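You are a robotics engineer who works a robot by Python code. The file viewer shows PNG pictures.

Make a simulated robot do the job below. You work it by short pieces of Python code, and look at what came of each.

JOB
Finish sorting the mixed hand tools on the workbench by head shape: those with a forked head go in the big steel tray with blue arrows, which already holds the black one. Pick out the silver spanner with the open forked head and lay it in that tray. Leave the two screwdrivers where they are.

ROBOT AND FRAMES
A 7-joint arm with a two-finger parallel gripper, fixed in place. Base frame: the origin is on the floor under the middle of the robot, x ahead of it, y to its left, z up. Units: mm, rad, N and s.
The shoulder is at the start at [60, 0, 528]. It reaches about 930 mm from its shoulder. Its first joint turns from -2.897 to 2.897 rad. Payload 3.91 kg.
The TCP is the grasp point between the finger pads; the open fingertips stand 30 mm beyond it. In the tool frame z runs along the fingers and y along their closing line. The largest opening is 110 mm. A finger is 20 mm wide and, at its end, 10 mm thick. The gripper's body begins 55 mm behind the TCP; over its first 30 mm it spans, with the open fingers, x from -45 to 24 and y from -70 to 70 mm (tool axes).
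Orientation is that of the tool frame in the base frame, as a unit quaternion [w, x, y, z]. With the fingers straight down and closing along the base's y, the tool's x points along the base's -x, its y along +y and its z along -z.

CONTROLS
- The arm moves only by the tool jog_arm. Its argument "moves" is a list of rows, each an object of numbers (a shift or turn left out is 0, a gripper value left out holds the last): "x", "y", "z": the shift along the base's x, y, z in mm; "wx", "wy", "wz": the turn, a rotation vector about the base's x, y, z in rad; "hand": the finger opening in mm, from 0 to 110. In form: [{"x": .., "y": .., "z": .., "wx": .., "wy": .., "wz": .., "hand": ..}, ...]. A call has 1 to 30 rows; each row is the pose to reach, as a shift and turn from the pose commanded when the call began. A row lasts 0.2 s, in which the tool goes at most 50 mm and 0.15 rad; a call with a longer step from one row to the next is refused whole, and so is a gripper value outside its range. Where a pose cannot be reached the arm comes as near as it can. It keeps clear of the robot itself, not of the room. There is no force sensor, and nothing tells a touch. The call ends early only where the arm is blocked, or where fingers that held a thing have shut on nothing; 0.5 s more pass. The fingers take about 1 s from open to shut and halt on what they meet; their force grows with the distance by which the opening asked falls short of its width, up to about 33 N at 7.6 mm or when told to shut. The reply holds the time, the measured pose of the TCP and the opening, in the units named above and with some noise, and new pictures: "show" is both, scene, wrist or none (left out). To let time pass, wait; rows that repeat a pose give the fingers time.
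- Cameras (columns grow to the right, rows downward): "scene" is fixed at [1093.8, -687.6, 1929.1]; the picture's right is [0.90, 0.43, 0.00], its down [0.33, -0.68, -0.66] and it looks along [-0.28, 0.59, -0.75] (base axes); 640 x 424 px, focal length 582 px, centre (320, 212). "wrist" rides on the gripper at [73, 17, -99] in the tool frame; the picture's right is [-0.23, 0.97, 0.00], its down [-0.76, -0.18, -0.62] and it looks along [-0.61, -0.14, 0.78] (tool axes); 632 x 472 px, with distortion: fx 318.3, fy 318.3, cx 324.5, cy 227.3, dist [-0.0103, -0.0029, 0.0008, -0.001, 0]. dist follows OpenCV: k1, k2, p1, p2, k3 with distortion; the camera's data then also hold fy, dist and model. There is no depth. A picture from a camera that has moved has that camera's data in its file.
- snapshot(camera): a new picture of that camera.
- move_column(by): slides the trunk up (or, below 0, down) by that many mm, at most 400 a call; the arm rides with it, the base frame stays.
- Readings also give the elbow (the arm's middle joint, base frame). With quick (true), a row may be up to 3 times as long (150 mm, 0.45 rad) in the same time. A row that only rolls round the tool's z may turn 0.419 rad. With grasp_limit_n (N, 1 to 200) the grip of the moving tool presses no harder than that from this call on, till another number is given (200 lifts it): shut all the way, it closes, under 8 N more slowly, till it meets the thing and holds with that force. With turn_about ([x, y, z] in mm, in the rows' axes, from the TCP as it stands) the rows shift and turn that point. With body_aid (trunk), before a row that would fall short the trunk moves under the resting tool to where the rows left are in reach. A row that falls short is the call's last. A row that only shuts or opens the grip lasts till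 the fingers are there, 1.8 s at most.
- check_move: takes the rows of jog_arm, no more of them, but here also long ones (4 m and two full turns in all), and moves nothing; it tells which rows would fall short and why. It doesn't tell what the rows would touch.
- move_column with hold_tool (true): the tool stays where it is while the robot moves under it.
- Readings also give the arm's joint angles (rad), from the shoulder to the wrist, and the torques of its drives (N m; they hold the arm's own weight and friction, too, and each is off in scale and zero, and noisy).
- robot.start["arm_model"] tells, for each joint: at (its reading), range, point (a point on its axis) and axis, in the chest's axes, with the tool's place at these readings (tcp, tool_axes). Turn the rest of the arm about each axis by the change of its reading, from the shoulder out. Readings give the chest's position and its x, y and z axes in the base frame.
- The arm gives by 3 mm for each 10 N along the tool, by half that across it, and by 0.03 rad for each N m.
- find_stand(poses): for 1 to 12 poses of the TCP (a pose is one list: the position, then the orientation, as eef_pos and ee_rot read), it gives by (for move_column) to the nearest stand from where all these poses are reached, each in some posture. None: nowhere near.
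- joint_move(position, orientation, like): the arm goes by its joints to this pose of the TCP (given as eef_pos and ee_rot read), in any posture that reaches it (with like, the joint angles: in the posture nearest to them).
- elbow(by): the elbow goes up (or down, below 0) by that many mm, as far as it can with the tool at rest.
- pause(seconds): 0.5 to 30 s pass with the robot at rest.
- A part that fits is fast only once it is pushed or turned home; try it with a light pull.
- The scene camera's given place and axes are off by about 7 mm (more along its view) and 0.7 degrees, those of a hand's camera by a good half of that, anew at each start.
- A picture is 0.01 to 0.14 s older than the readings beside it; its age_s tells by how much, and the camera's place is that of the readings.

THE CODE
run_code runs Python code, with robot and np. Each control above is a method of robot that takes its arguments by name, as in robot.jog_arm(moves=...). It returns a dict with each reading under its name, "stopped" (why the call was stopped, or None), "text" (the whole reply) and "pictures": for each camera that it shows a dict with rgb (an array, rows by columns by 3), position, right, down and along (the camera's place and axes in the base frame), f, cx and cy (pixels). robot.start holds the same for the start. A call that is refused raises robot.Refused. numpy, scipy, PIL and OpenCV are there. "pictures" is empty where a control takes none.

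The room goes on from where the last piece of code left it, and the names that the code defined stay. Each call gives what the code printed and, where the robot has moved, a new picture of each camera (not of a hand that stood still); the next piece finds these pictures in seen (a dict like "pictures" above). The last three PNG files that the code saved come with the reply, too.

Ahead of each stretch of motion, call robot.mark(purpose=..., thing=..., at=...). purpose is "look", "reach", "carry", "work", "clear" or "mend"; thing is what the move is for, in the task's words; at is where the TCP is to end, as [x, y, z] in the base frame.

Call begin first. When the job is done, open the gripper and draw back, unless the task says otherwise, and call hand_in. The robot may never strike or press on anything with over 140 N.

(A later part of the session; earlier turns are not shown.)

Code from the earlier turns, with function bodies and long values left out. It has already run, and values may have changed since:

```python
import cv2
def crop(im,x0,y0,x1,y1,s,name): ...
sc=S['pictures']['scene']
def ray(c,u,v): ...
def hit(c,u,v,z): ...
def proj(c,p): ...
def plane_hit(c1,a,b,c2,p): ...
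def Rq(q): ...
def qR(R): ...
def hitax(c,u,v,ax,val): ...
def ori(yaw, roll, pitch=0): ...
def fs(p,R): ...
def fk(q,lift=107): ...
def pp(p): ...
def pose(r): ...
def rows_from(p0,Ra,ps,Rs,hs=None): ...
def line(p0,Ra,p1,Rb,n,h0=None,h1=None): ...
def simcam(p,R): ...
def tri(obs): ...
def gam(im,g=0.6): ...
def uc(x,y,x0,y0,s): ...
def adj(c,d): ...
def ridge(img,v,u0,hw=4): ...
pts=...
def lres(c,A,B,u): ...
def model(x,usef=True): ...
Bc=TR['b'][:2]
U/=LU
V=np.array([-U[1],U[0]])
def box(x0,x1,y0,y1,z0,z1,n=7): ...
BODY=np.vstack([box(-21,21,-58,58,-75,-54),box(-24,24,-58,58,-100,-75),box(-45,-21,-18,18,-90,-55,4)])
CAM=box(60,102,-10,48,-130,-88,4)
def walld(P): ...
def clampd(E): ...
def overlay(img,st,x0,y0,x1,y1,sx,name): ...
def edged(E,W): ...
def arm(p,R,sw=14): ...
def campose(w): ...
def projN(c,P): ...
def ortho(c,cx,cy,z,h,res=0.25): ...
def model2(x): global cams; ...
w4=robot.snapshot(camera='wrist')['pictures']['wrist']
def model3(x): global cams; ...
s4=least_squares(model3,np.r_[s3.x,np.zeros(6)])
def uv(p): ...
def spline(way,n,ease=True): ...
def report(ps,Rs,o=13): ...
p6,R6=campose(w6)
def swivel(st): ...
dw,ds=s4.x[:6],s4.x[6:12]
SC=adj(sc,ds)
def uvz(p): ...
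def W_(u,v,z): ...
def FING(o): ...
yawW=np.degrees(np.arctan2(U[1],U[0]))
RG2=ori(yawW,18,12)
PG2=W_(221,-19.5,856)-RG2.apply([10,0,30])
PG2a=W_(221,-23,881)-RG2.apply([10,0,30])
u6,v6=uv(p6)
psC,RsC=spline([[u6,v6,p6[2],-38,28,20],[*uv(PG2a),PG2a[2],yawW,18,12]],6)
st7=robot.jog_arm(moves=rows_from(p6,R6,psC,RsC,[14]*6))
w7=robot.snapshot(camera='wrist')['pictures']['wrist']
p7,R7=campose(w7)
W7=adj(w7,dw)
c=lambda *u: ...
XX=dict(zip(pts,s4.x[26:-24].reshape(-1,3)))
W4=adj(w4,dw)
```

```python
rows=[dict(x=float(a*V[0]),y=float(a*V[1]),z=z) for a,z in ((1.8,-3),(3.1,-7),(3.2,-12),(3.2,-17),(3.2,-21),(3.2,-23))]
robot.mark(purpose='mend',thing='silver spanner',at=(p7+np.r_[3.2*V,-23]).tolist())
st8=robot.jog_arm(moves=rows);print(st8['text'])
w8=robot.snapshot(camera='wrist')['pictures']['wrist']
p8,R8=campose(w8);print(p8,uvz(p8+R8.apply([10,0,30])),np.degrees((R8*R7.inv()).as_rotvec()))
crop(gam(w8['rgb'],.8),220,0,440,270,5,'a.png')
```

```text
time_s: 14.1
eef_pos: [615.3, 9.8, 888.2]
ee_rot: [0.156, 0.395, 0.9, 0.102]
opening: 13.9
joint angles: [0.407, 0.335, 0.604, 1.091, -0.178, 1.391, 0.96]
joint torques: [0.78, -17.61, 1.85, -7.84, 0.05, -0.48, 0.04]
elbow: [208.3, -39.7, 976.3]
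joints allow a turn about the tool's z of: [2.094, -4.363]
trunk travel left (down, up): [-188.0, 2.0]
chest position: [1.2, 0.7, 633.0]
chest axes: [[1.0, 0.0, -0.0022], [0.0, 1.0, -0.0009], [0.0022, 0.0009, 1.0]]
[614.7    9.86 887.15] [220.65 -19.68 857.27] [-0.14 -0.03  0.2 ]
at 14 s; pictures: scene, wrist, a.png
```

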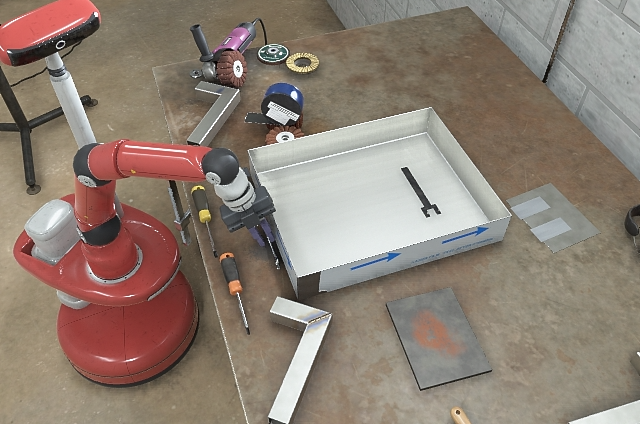

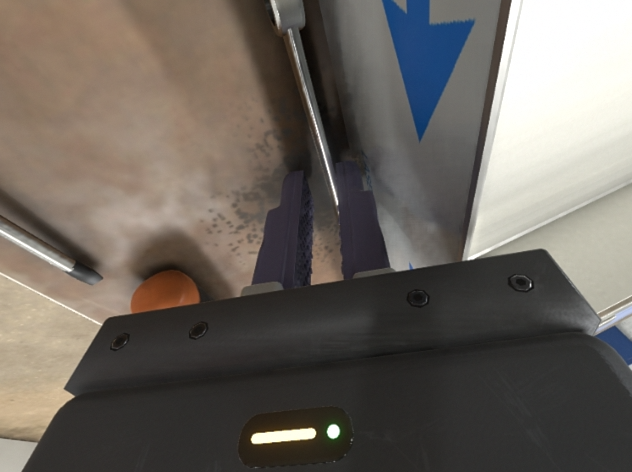

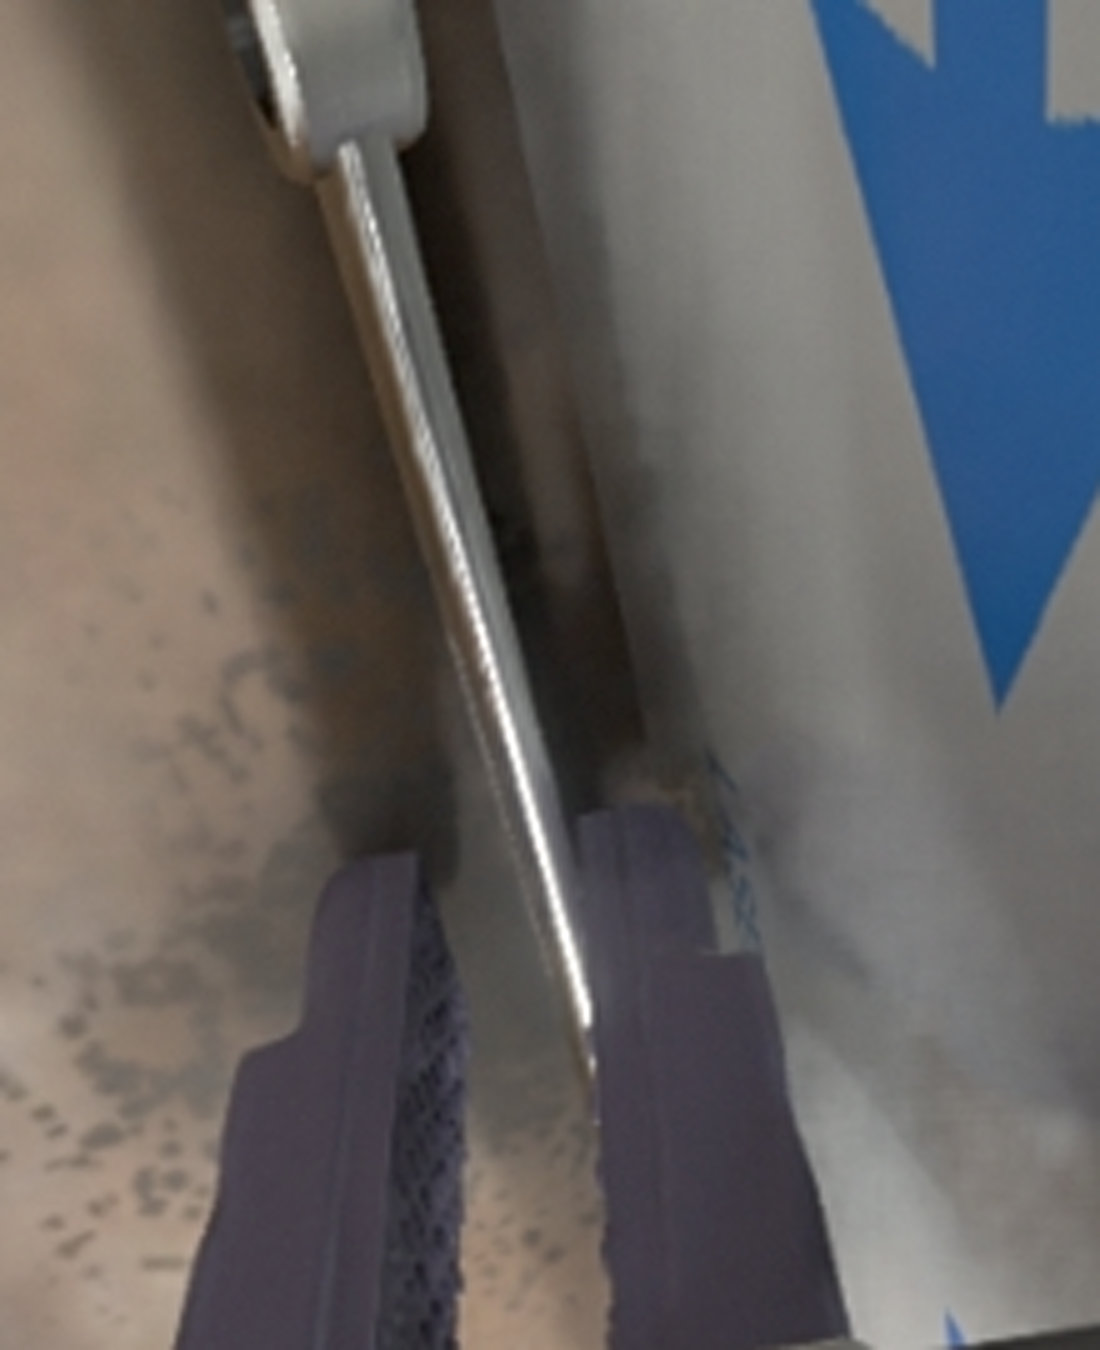

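```python
robot.mark(purpose='mend',thing='silver spanner',at=p8.tolist())
st9=robot.jog_arm(moves=[dict(hand=0)]);print(st9['text'])
w9=robot.snapshot(camera='wrist')['pictures']['wrist']
p9,R9=campose(w9);print(p9,uvz(p9+R9.apply([10,0,30])))
crop(gam(w9['rgb'],.8),220,0,440,270,5,'a.png')
crop(robot.snapshot(camera='scene')['pictures']['scene']['rgb'],220,180,320,305,9,'b.png')
```

```text
time_s: 14.7
eef_pos: [616.2, 9.1, 887.6]
ee_rot: [0.155, 0.395, 0.9, 0.102]
opening: 3.7
joint angles: [0.405, 0.339, 0.604, 1.086, -0.18, 1.395, 0.96]
joint torques: [0.28, -16.35, 1.95, -7.8, 0.02, -0.34, 0.06]
elbow: [206.6, -39.3, 975.5]
joints allow a turn about the tool's z of: [2.094, -4.363]
trunk travel left (down, up): [-188.0, 2.0]
chest position: [1.1, 0.6, 633.0]
chest axes: [[1.0, 0.0, -0.0021], [0.0, 1.0, -0.0009], [0.0021, 0.0009, 1.0]]
[615.15   8.89 889.48] [221.65 -20.08 859.59]
at 15 s; pictures: scene, wrist, a.png, b.png
```

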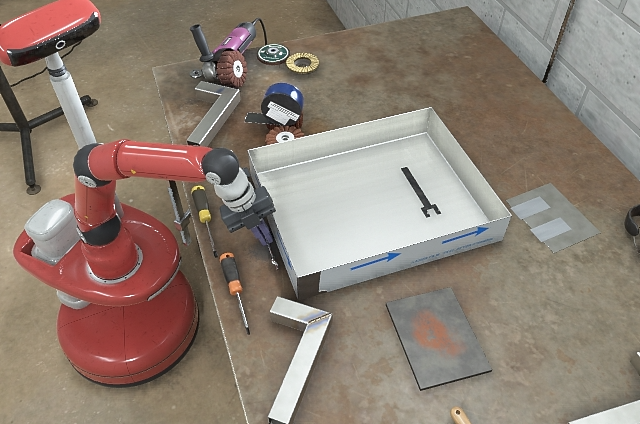

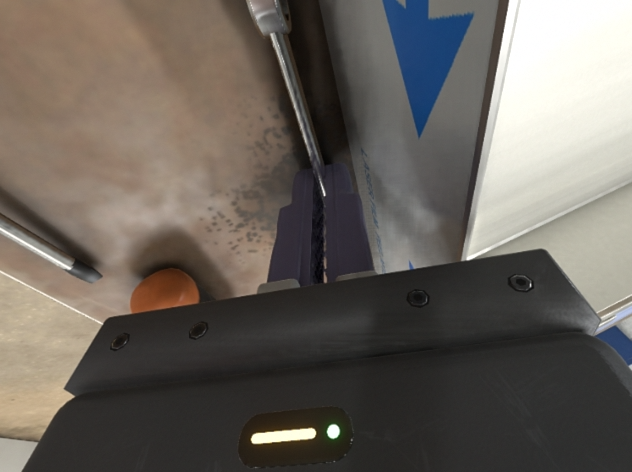

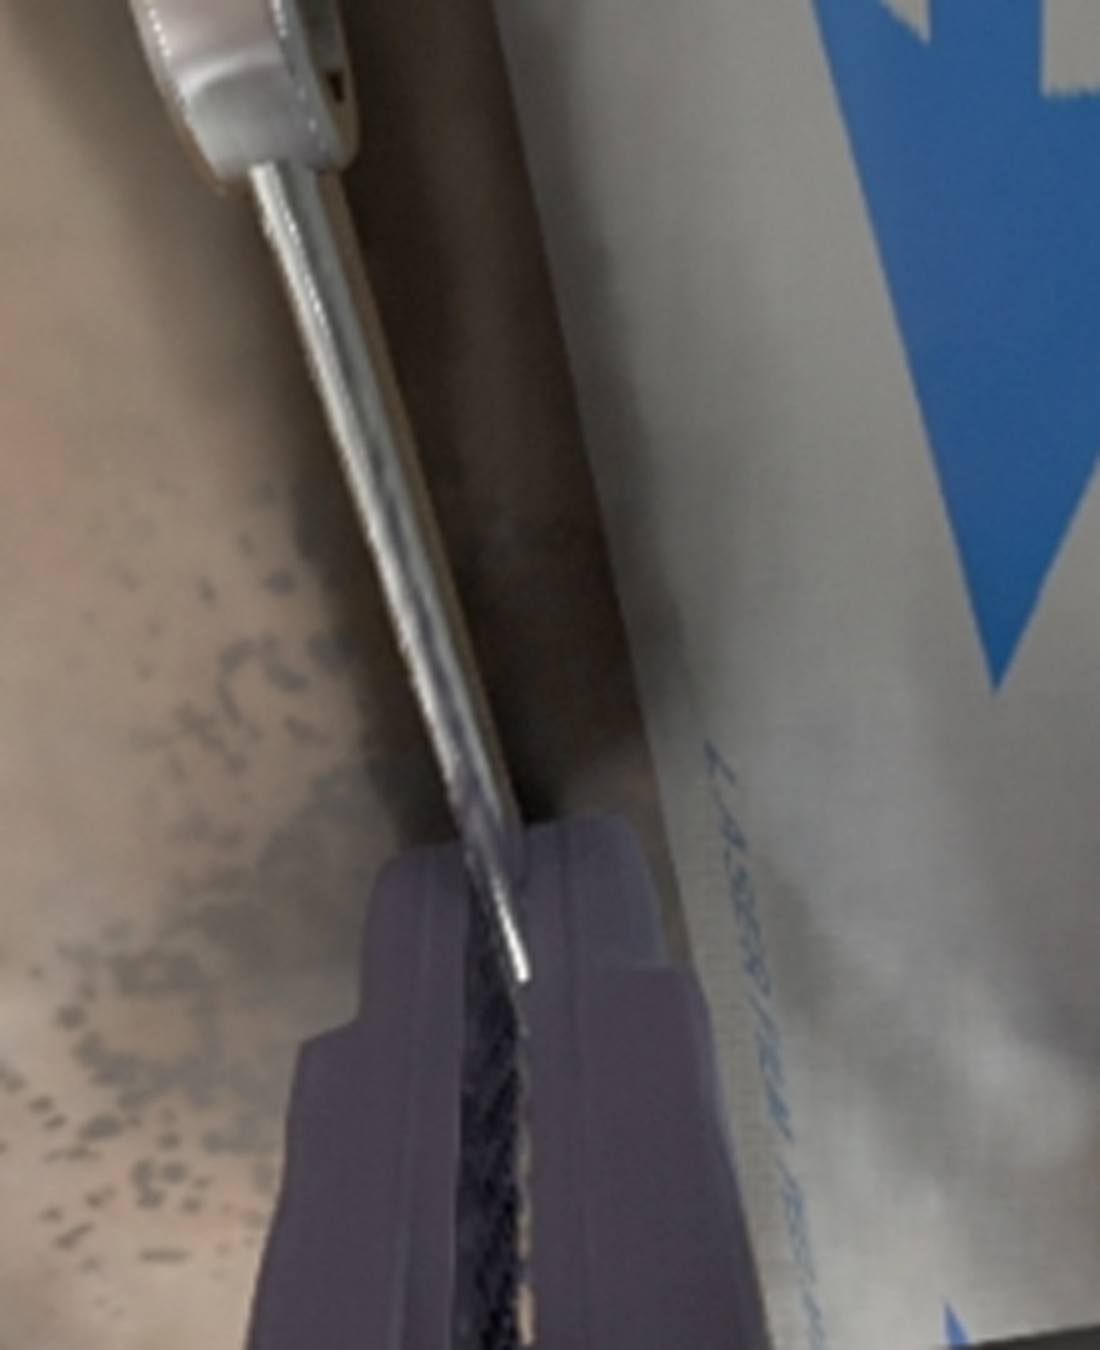

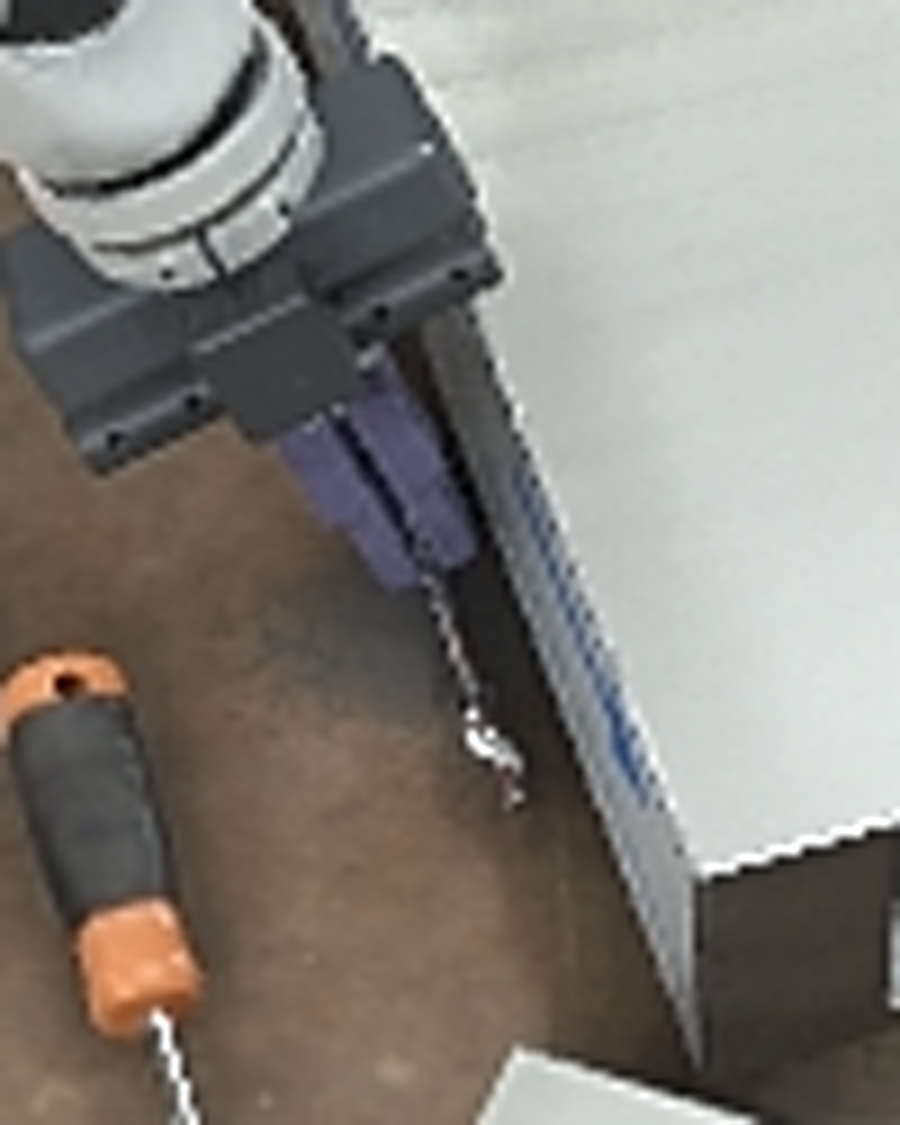

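```python
pg=(p8+p9)/2
upv=np.r_[-np.sin(np.radians(18))*V,np.cos(np.radians(18))];nv=np.r_[np.cos(np.radians(18))*V,np.sin(np.radians(18))]
SPw=np.array([W_(u,-17.6,851.2)+h*upv+t*nv for u,h in ((141,10.5),(151,0),(151,21),(190,5),(230,5.5),(230,18),(270,6),(296,0),(296,28),(311,6),(311,22)) for t in (-3.5,3.5)])
SP=RG2.inv().apply(SPw-pg)
ug,vg=uv(pg);print(ug,vg)
L1=[ug-2,vg-8,pg[2]+30,yawW,19,12]
psD,RsD=spline([[ug,vg,pg[2],yawW,18,12],L1],4);report(psD,RsD,4)
robot.mark(purpose='carry',thing='silver spanner',at=[676,184,885])
st10=robot.jog_arm(moves=rows_from(pg,RG2,psD,RsD));print(st10['text'])
w10=robot.snapshot(camera='wrist')['pictures']['wrist']
p10,R10=campose(w10);print(p10)
crop(np.hstack([gam(w9['rgb'][:220,230:380],.8),gam(w10['rgb'][:220,230:380],.8)]),0,0,300,220,5,'a.png')
```

```text
224.69335529233243 -29.595967706694193
[614.   9. 893.] body 17 cam 34 sp 14 fing 8 low sp 855.3 f 859.7 [657.74   1.51 167.39 185.49]
[611.   7. 903.] body 28 cam 44 sp 16 fing 10 low sp 865.2 f 869.5 [662.07   1.53 167.19 189.43]
[609.   6. 913.] body 38 cam 54 sp 19 fing 13 low sp 875.1 f 879.3 [666.52   1.56 166.74 193.19]
[608.   5. 918.] body 43 cam 60 sp 20 fing 14 low sp 880.3 f 884.5 [668.91   1.57 166.38 194.76]
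time_s: 16.1
eef_pos: [607.1, 5.9, 918.6]
ee_rot: [0.158, 0.396, 0.898, 0.112]
opening: 3.6
joint angles: [0.405, 0.333, 0.602, 1.002, -0.162, 1.466, 0.948]
joint torques: [0.36, -16.94, 2.29, -8.0, 0.14, -0.63, 0.03]
elbow: [208.7, -38.6, 976.6]
joints allow a turn about the tool's z of: [2.094, -4.189]
trunk travel left (down, up): [-188.0, 2.0]
chest position: [1.3, 0.6, 633.0]
chest axes: [[1.0, 0.0, -0.0023], [0.0, 1.0, -0.0008], [0.0023, 0.0008, 1.0]]
[607.11   5.46 917.37]
at 16 s; pictures: scene, wrist, a.png
```

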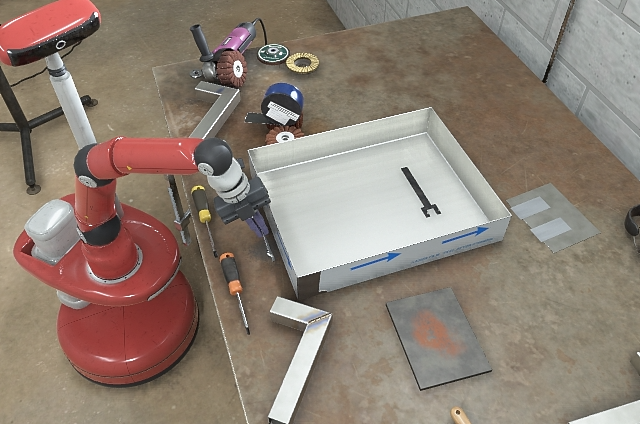

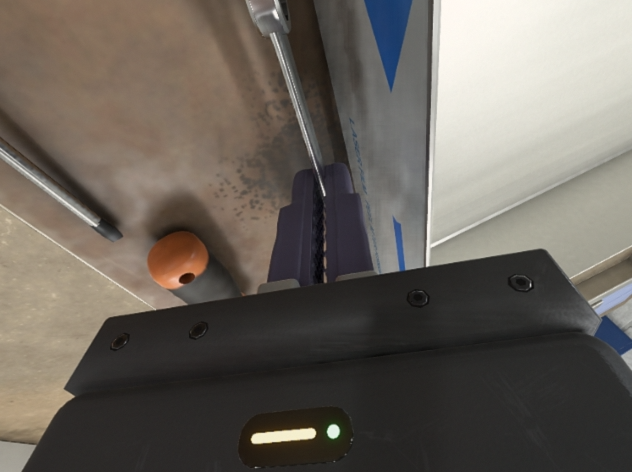

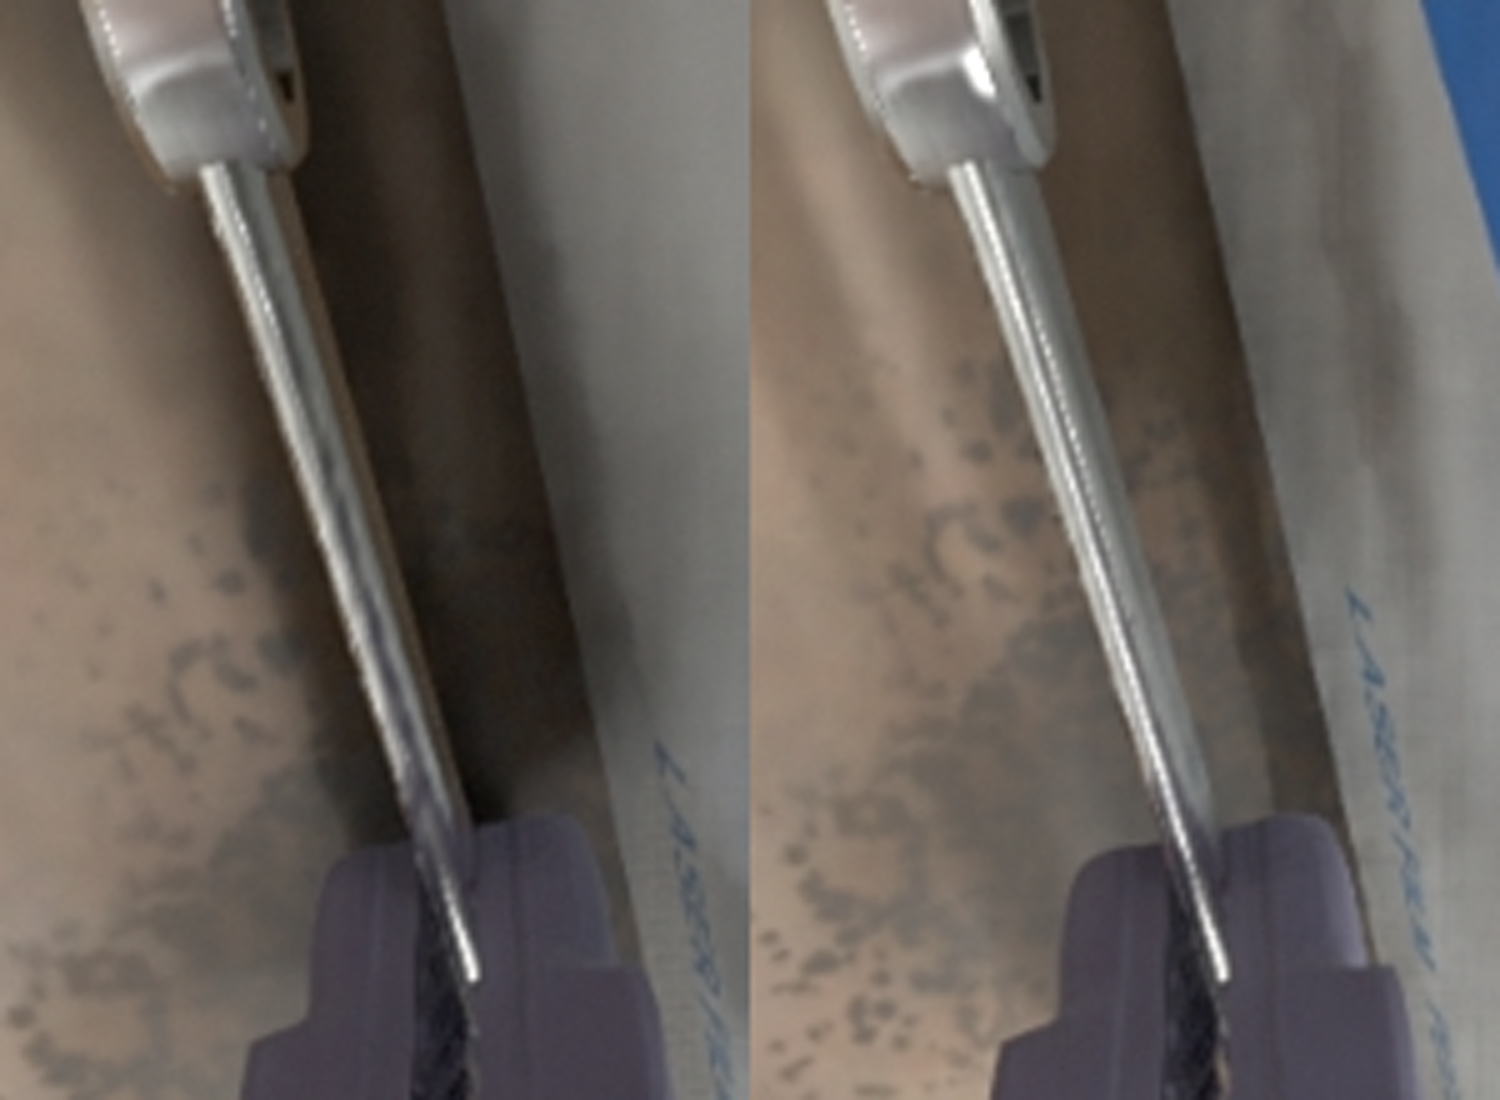

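```python
BODY=np.vstack([BODY,[[46*np.cos(a),46*np.sin(a),z] for a in np.arange(0,6.28,.3) for z in range(-240,-99,10)]])
u10,v10=uv(p10)
E_=[[u10,v10,p10[2],yawW,19,12],[210,-45,982,yawW,31,12],[190,5,1002,-44,39,12],[160,88,966,-42,43,12],[141,130,903,-40,38,12]]
psE,RsE=spline(E_,17);report(psE,RsE,4)
RP=ori(-40,38,12)
report([W_(141,130,886)],[RP],4)
rowsE=rows_from(p10,RsD[-1],psE,RsE)
print(robot.check_move(moves=rowsE)['text'],swivel(st10))
```

```text
[605.   5. 925.] body 52 cam 68 sp 22 fing 15 low sp 887.6 f 891.6 [669.22   1.57 169.33 199.5 ]
[603.   4. 938.] body 66 cam 82 sp 23 fing 17 low sp 900.3 f 903.9 [671.62   1.57 172.02 205.66]
[600.   4. 953.] body 82 cam 98 sp 23 fing 18 low sp 916.1 f 919.1 [674.5    1.57 175.02 209.05]
[597.   6. 969.] body 98 cam 114 sp 22 fing 21 low sp 932.6 f 935.1 [676.73   1.56 178.53 212.28]
[594.   9. 982.] body 110 cam 127 sp 25 fing 30 low sp 946.7 f 948.5 [676.18   1.53 183.78 217.  ]
[597.  22. 993.] body 113 cam 130 sp 26 fing 33 low sp 958.6 f 959.6 [676.75   1.49 184.   217.1 ]
[ 609.   47. 1001.] body 104 cam 123 sp 34 fing 32 low sp 967.8 f 968.1 [681.09   1.45 175.24 209.09]
[ 620.   69. 1001.] body 88 cam 114 sp 48 fing 41 low sp 968.8 f 968.8 [682.91   1.42 167.   201.48]
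[631.  91. 994.] body 67 cam 101 sp 61 fing 51 low sp 962.7 f 962.4 [681.33   1.36 160.34 195.24]
[641. 113. 983.] body 46 cam 89 sp 74 fing 58 low sp 952.3 f 951.7 [678.3    1.3  154.04 189.35]
[650. 131. 971.] body 31 cam 79 sp 79 fing 58 low sp 940.2 f 939.5 [675.29   1.26 147.95 182.69]
[656. 146. 959.] body 26 cam 73 sp 72 fing 59 low sp 928.1 f 927.4 [673.     1.22 142.26 174.59]
[661. 158. 945.] body 25 cam 63 sp 67 fing 64 low sp 913.9 f 913.4 [670.91   1.2  136.51 166.64]
[665. 167. 931.] body 24 cam 51 sp 63 fing 69 low sp 899.4 f 899.2 [669.06   1.19 131.1  159.36]
[667. 174. 919.] body 22 cam 41 sp 59 fing 75 low sp 886.6 f 886.6 [667.54   1.19 126.5  153.29]
[669. 178. 909.] body 21 cam 34 sp 57 fing 80 low sp 876.5 f 876.7 [666.38   1.18 123.03 148.76]
[670. 181. 903.] body 22 cam 30 sp 56 fing 83 low sp 870.1 f 870.4 [665.65   1.18 120.84 145.93]
[670. 181. 886.] body 20 cam 26 sp 56 fing 83 low sp 853.1 f 853.4 [654.83   1.12 126.03 144.06]
every row is in reach (np.float64(15.333047688030318), np.float64(170.76018117208793))
at 16 s; pictures: scene, wrist
```

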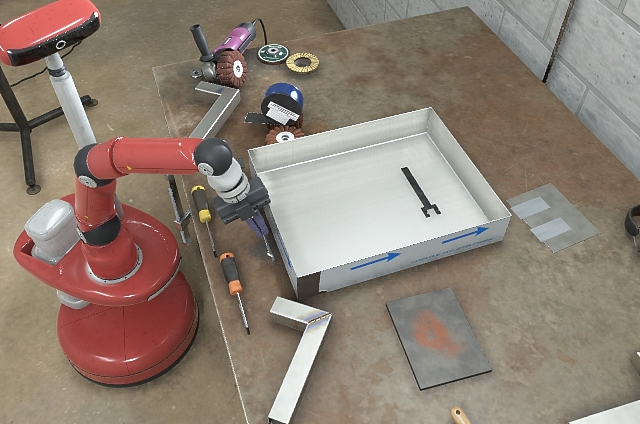

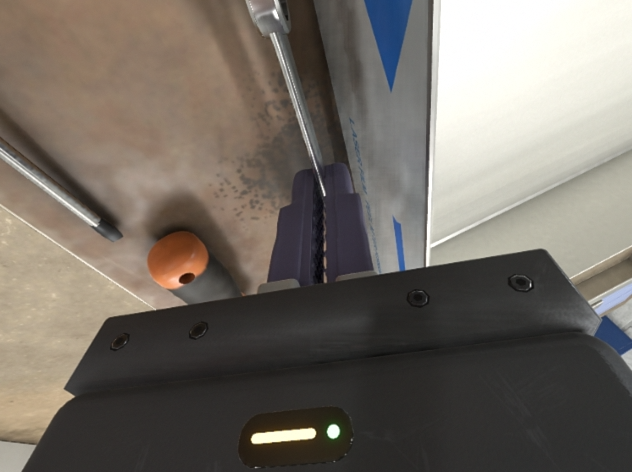

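```python
robot.mark(purpose='carry',thing='silver spanner',at=W_(141,130,886).tolist())
st11=robot.jog_arm(moves=rowsE);print(st11['text'])
w11=robot.snapshot(camera='wrist')['pictures']['wrist']
p11,R11=campose(w11);print(p11,uvz(p11),swivel(st11))
s11=robot.snapshot(camera='scene')['pictures']['scene']
crop(s11['rgb'],90,90,400,290,4,'a.png')
crop(w11['rgb'],200,0,460,250,4,'b.png')
```

```text
time_s: 19.9
eef_pos: [671.3, 181.6, 904.6]
ee_rot: [0.203, 0.353, 0.873, 0.268]
opening: 3.6
joint angles: [0.154, 0.438, 0.651, 1.005, -0.166, 1.089, 1.154]
joint torques: [0.88, -20.23, 2.86, -8.74, 0.23, -0.84, 0.03]
elbow: [249.0, -6.3, 958.8]
joints allow a turn about the tool's z of: [1.92, -4.538]
trunk travel left (down, up): [-188.0, 2.0]
chest position: [1.4, 1.1, 633.1]
chest axes: [[1.0, 0.0, -0.0026], [0.0, 1.0, -0.0015], [0.0026, 0.0015, 1.0]]
[670.58 181.44 903.24] [141.33 130.88 903.24] (np.float64(19.66722044067207), np.float64(125.4947099152966))
at 20 s; pictures: scene, wrist, a.png, b.png
```

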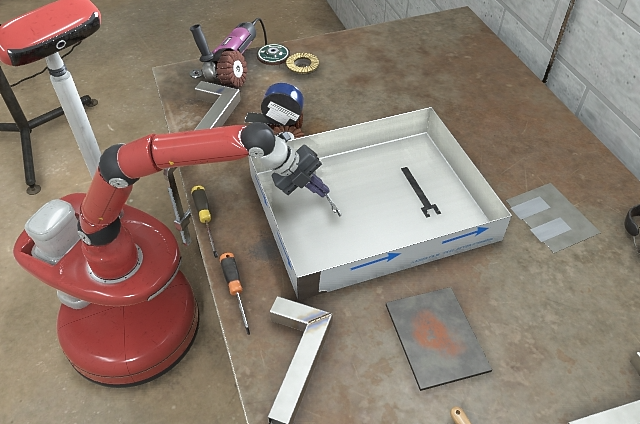

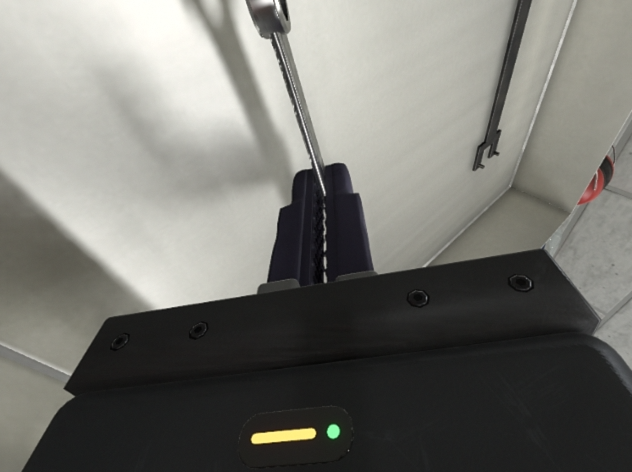

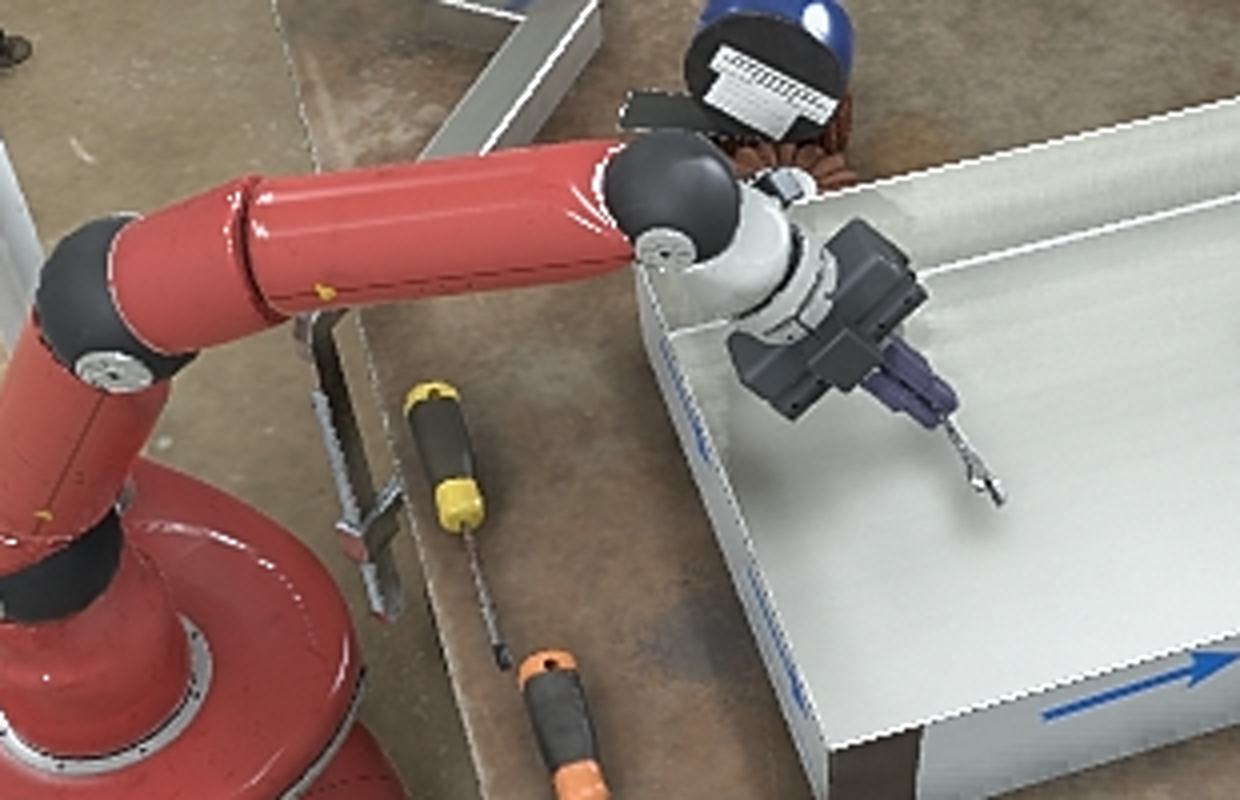

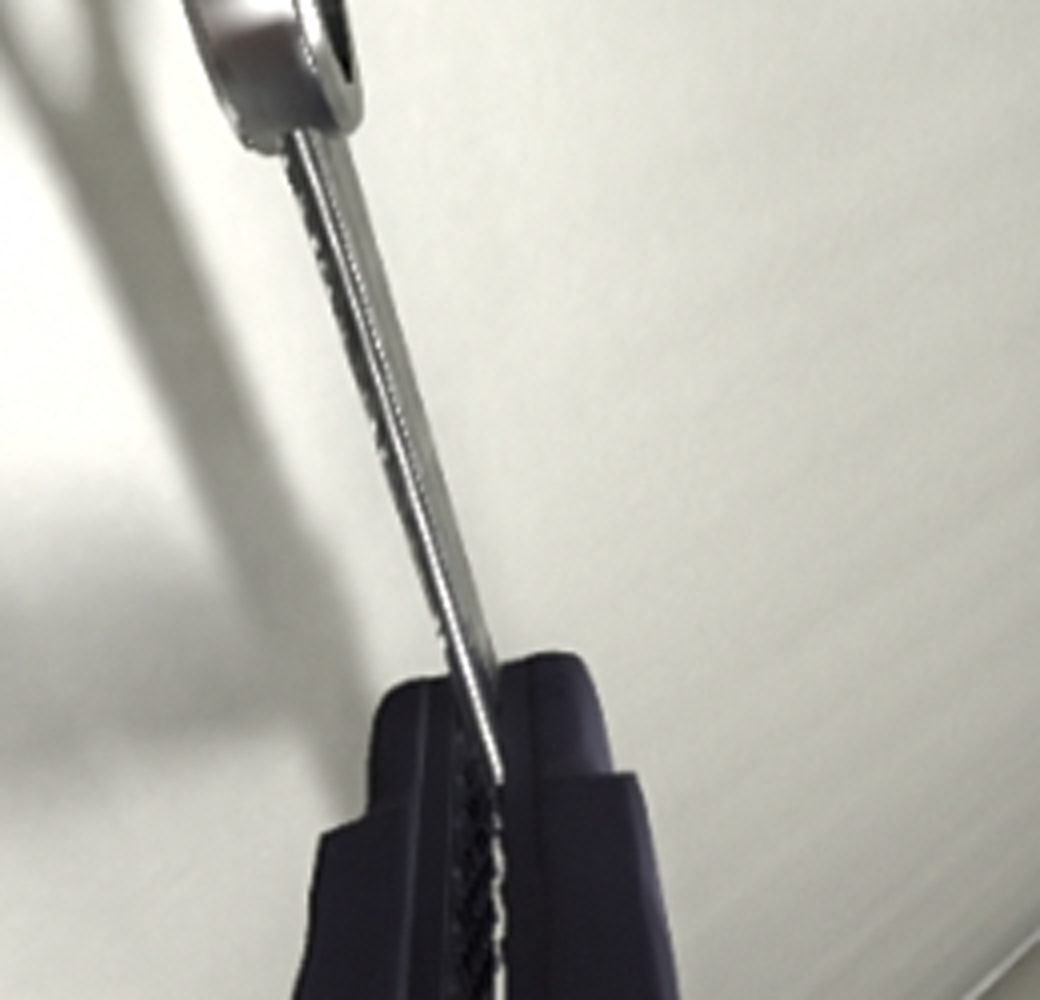

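```python
W11=adj(w11,dw)
e1=tri([(W11,(474,169)),(SC,uc(790,507,230,90,4))]);e2=tri([(W11,(492,156)),(SC,uc(840,494,230,90,4))]);print(e1,e2)
f1=plane_hit(SC,uc(787,171,230,90,4),uc(1033,520,230,90,4),W11,(545,90));print(f1)
if max(e1[0][2],e2[0][2])<862:
    PP=p11+[0,0,-17.3]
    robot.mark(purpose='carry',thing='silver spanner',at=PP.tolist())
    st12=robot.jog_arm(moves=line(p11,RP,PP,RP,4));print(st12['text'])
    w12=robot.snapshot(camera='wrist')['pictures']['wrist']
    p12,R12=campose(w12);print(p12)
    crop(w12['rgb'],200,0,460,250,4,'b.png')
```

```text
(array([936.5 , 249.39, 853.39]), [array([ 2.67, -1.05]), array([-0.56,  1.02])]) (array([960.82, 272.01, 854.61]), [array([ 2.41, -0.96]), array([-0.46,  0.95])])
[1015.47  369.78  847.88]
time_s: 20.9
eef_pos: [672.9, 181.3, 886.7]
ee_rot: [0.203, 0.354, 0.872, 0.269]
opening: 3.6
joint angles: [0.173, 0.426, 0.651, 1.077, -0.15, 1.031, 1.147]
joint torques: [0.6, -19.53, 2.84, -7.74, 0.1, -0.82, 0.03]
elbow: [240.6, -7.8, 962.4]
joints allow a turn about the tool's z of: [1.92, -4.538]
trunk travel left (down, up): [-188.0, 2.0]
chest position: [1.4, 1.0, 633.2]
chest axes: [[1.0, 0.0, -0.0025], [0.0, 1.0, -0.0015], [0.0025, 0.0015, 1.0]]
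[672.82 181.01 887.02]
at 21 s; pictures: scene, wrist, b.png
```

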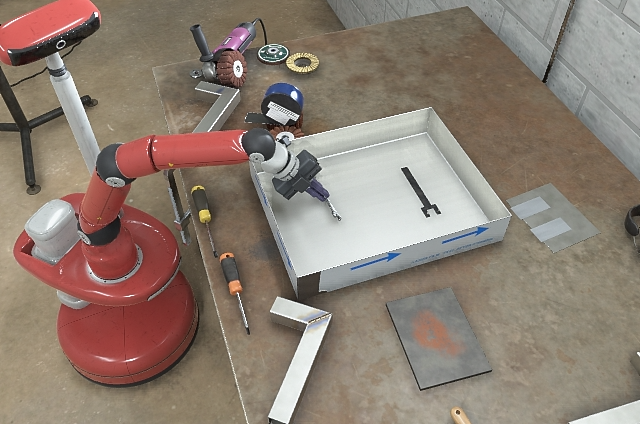

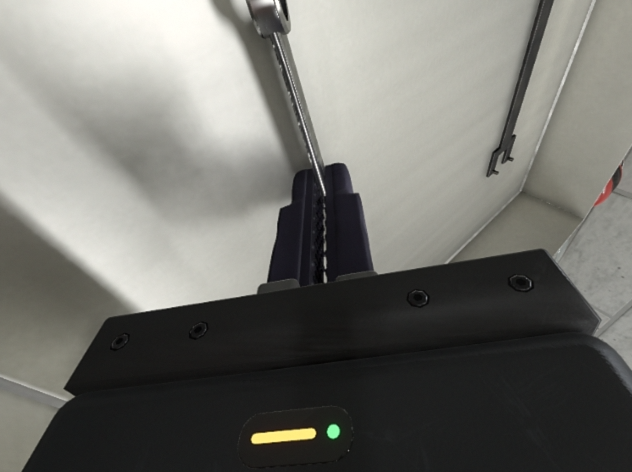

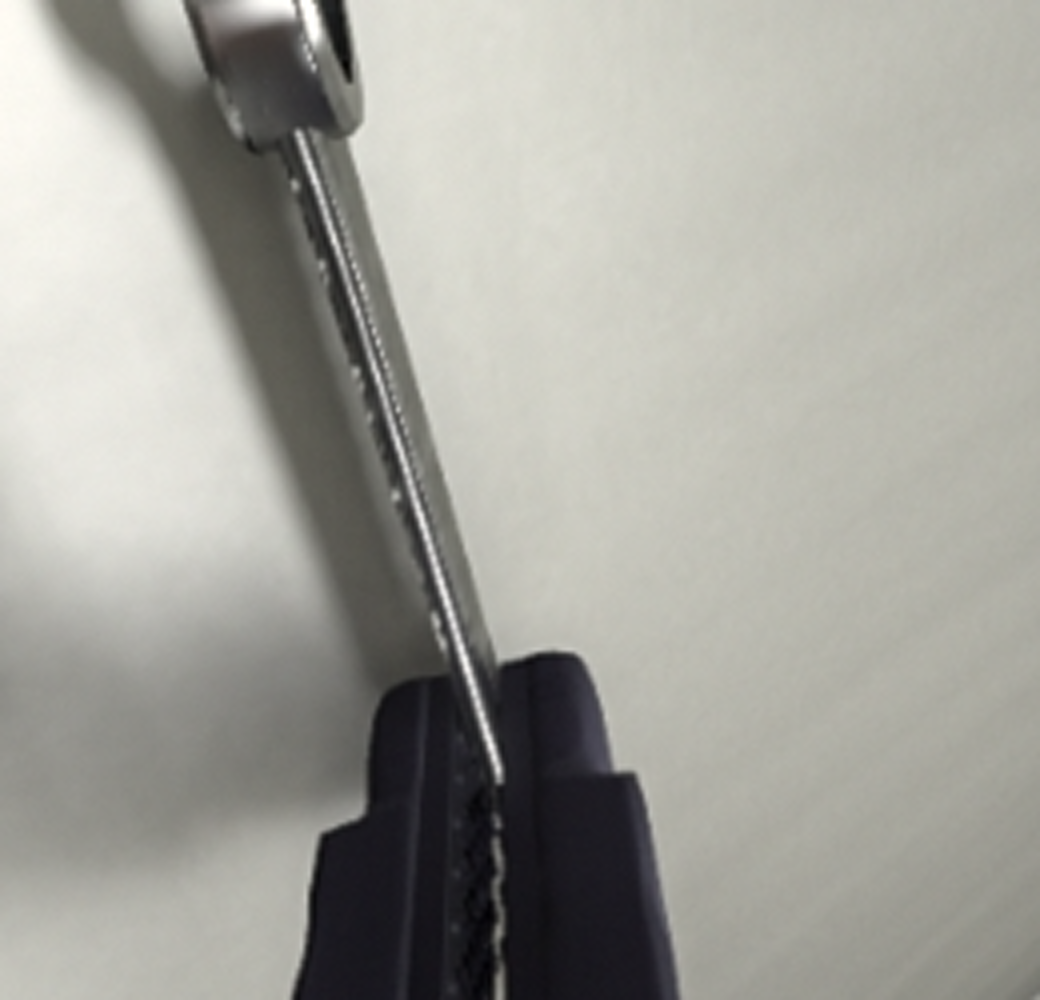

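```python
robot.mark(purpose='clear',thing='silver spanner',at=(PP+[0,0,10.5]).tolist())
st13=robot.jog_arm(moves=[dict(z=2,hand=15),dict(z=5.5,hand=25),dict(z=8.5,hand=35),dict(z=10.5,hand=42)]);print(st13['text'])
w13=robot.snapshot(camera='wrist')['pictures']['wrist']
p13,R13=campose(w13);print(p13)
crop(w13['rgb'],200,0,460,280,4,'b.png')
u13,v13=uv(p13)
F_=[[u13,v13,p13[2],-40,38,12],[146,122,930,-40,41,12],[160,90,975,-42,43,12],[185,20,1020,-44,42,12],[195,-25,1035,-45,40,12]]
psF,RsF=spline(F_,9);report(psF,RsF,42)
rowsF=rows_from(p13,RP,psF,RsF);print(robot.check_move(moves=rowsF)['text'])
```

```text
time_s: 22.0
eef_pos: [672.3, 182.4, 897.8]
ee_rot: [0.201, 0.356, 0.872, 0.27]
opening: 41.0
joint angles: [0.161, 0.435, 0.649, 1.031, -0.152, 1.068, 1.152]
joint torques: [1.34, -17.27, 0.95, -7.49, -0.48, -0.23, 0.05]
elbow: [245.7, -6.6, 958.8]
joints allow a turn about the tool's z of: [1.92, -4.538]
trunk travel left (down, up): [-188.0, 2.0]
chest position: [1.0, 1.3, 630.9]
chest axes: [[1.0, -0.0001, -0.0022], [0.0001, 1.0, -0.0017], [0.0022, 0.0017, 1.0]]
[671.36 182.21 897.85]
[670. 179. 909.] body 22 cam 34 sp 57 fing 67 low sp 876.7 f 864.7 [666.16   1.17 122.78 148.2 ]
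[668. 172. 929.] body 26 cam 48 sp 60 fing 60 low sp 896.8 f 884.1 [670.72   1.19 126.7  155.5 ]
[662. 158. 953.] body 31 cam 70 sp 67 fing 50 low sp 922.0 f 908.6 [676.76   1.23 132.23 165.35]
[653. 137. 978.] body 39 cam 87 sp 79 fing 48 low sp 946.8 f 933.1 [682.55   1.29 139.6  175.65]
[642. 110. 999.] body 61 cam 103 sp 80 fing 50 low sp 967.4 f 953.9 [688.04   1.36 147.27 182.92]
[ 628.   83. 1015.] body 87 cam 122 sp 70 fing 44 low sp 983.6 f 970.3 [691.54   1.42 156.14 191.37]
[ 615.   60. 1026.] body 111 cam 139 sp 64 fing 45 low sp 994.2 f 981.2 [693.1    1.47 164.51 199.19]
[ 604.   43. 1032.] body 130 cam 153 sp 64 fing 54 low sp 1000.2 f 987.6 [694.17   1.51 170.36 204.68]
[ 597.   34. 1035.] body 140 cam 160 sp 67 fing 61 low sp 1002.8 f 990.6 [694.5    1.54 173.72 207.75]
every row is in reach
at 22 s; pictures: scene, wrist, b.png
```

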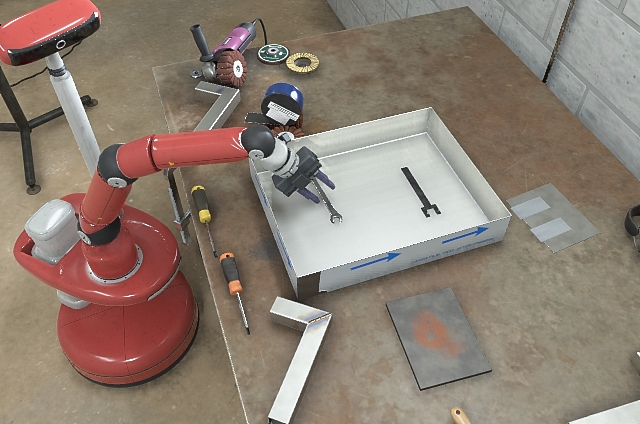

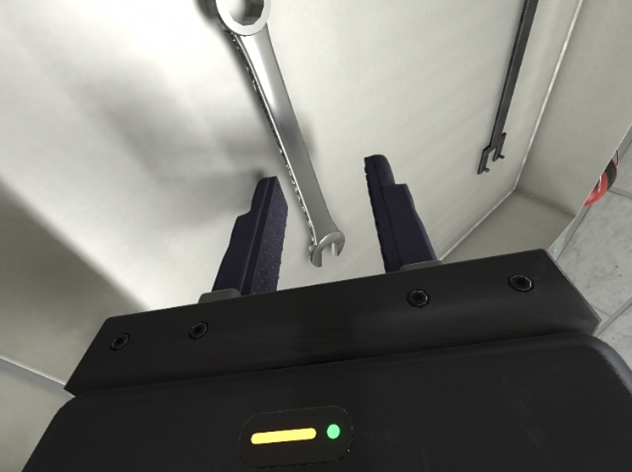

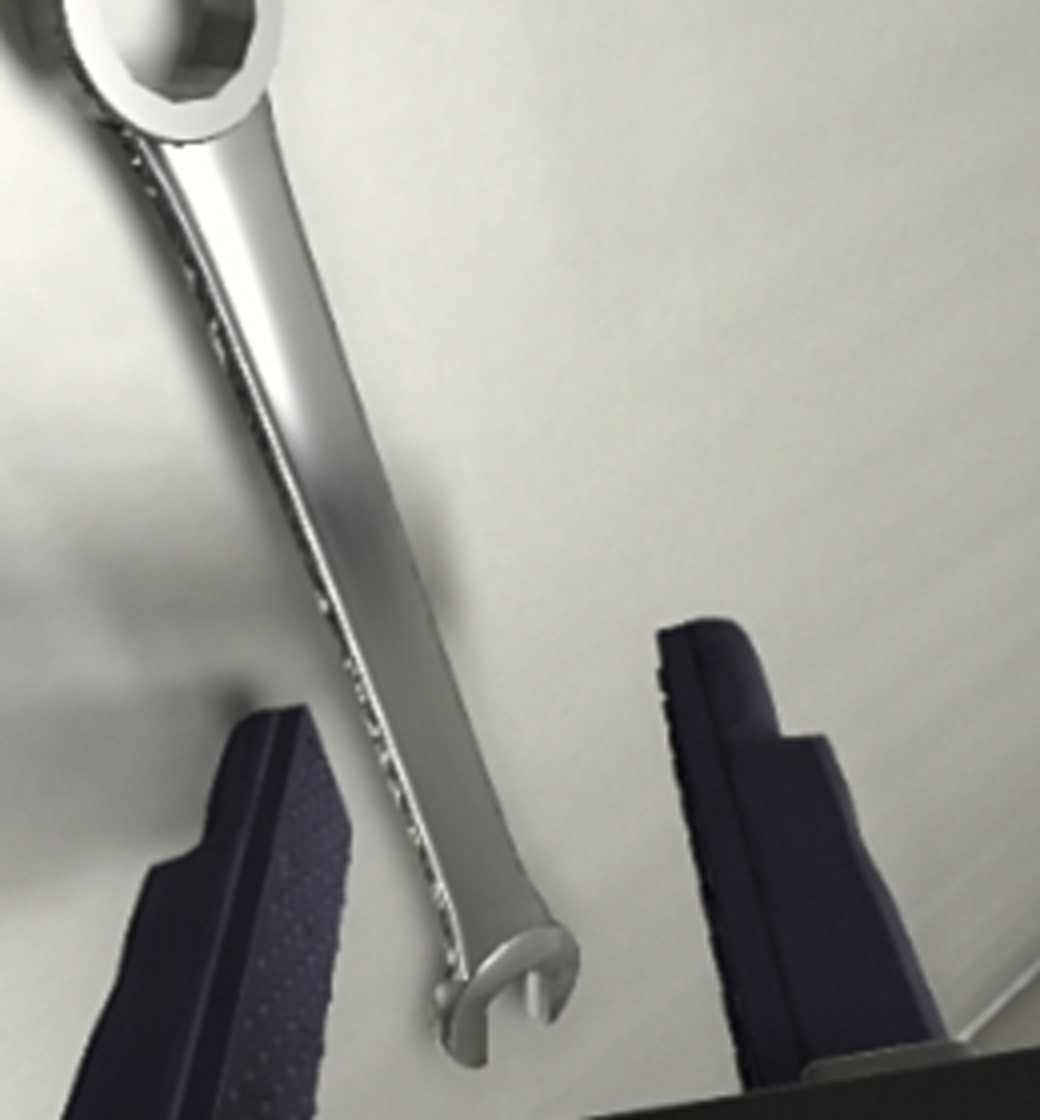

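```python
robot.mark(purpose='clear',thing='silver spanner',at=psF[-1].tolist())
st14=robot.jog_arm(moves=rowsF);print(st14['text'])
s14=robot.snapshot(camera='scene')['pictures']['scene']
crop(s14['rgb'],150,80,530,350,3,'a.png')
crop(np.abs(s14['rgb'].astype(int)-sc['rgb']).sum(2).clip(0,255).astype(np.uint8),0,0,640,424,2,'b.png')
```

```text
time_s: 24.3
eef_pos: [597.4, 33.2, 1032.0]
ee_rot: [0.221, 0.393, 0.849, 0.277]
opening: 41.7
joint angles: [0.447, 0.293, 0.632, 0.799, 0.065, 1.414, 0.979]
joint torques: [0.27, -15.83, 2.05, -7.12, 0.41, -0.86, 0.03]
elbow: [194.5, -40.0, 981.9]
joints allow a turn about the tool's z of: [2.094, -4.189]
trunk travel left (down, up): [-188.0, 2.0]
chest position: [1.0, 0.2, 632.6]
chest axes: [[1.0, 0.0, -0.0019], [0.0, 1.0, -0.0008], [0.0019, 0.0008, 1.0]]
at 24 s; pictures: scene, wrist, a.png, b.png
```

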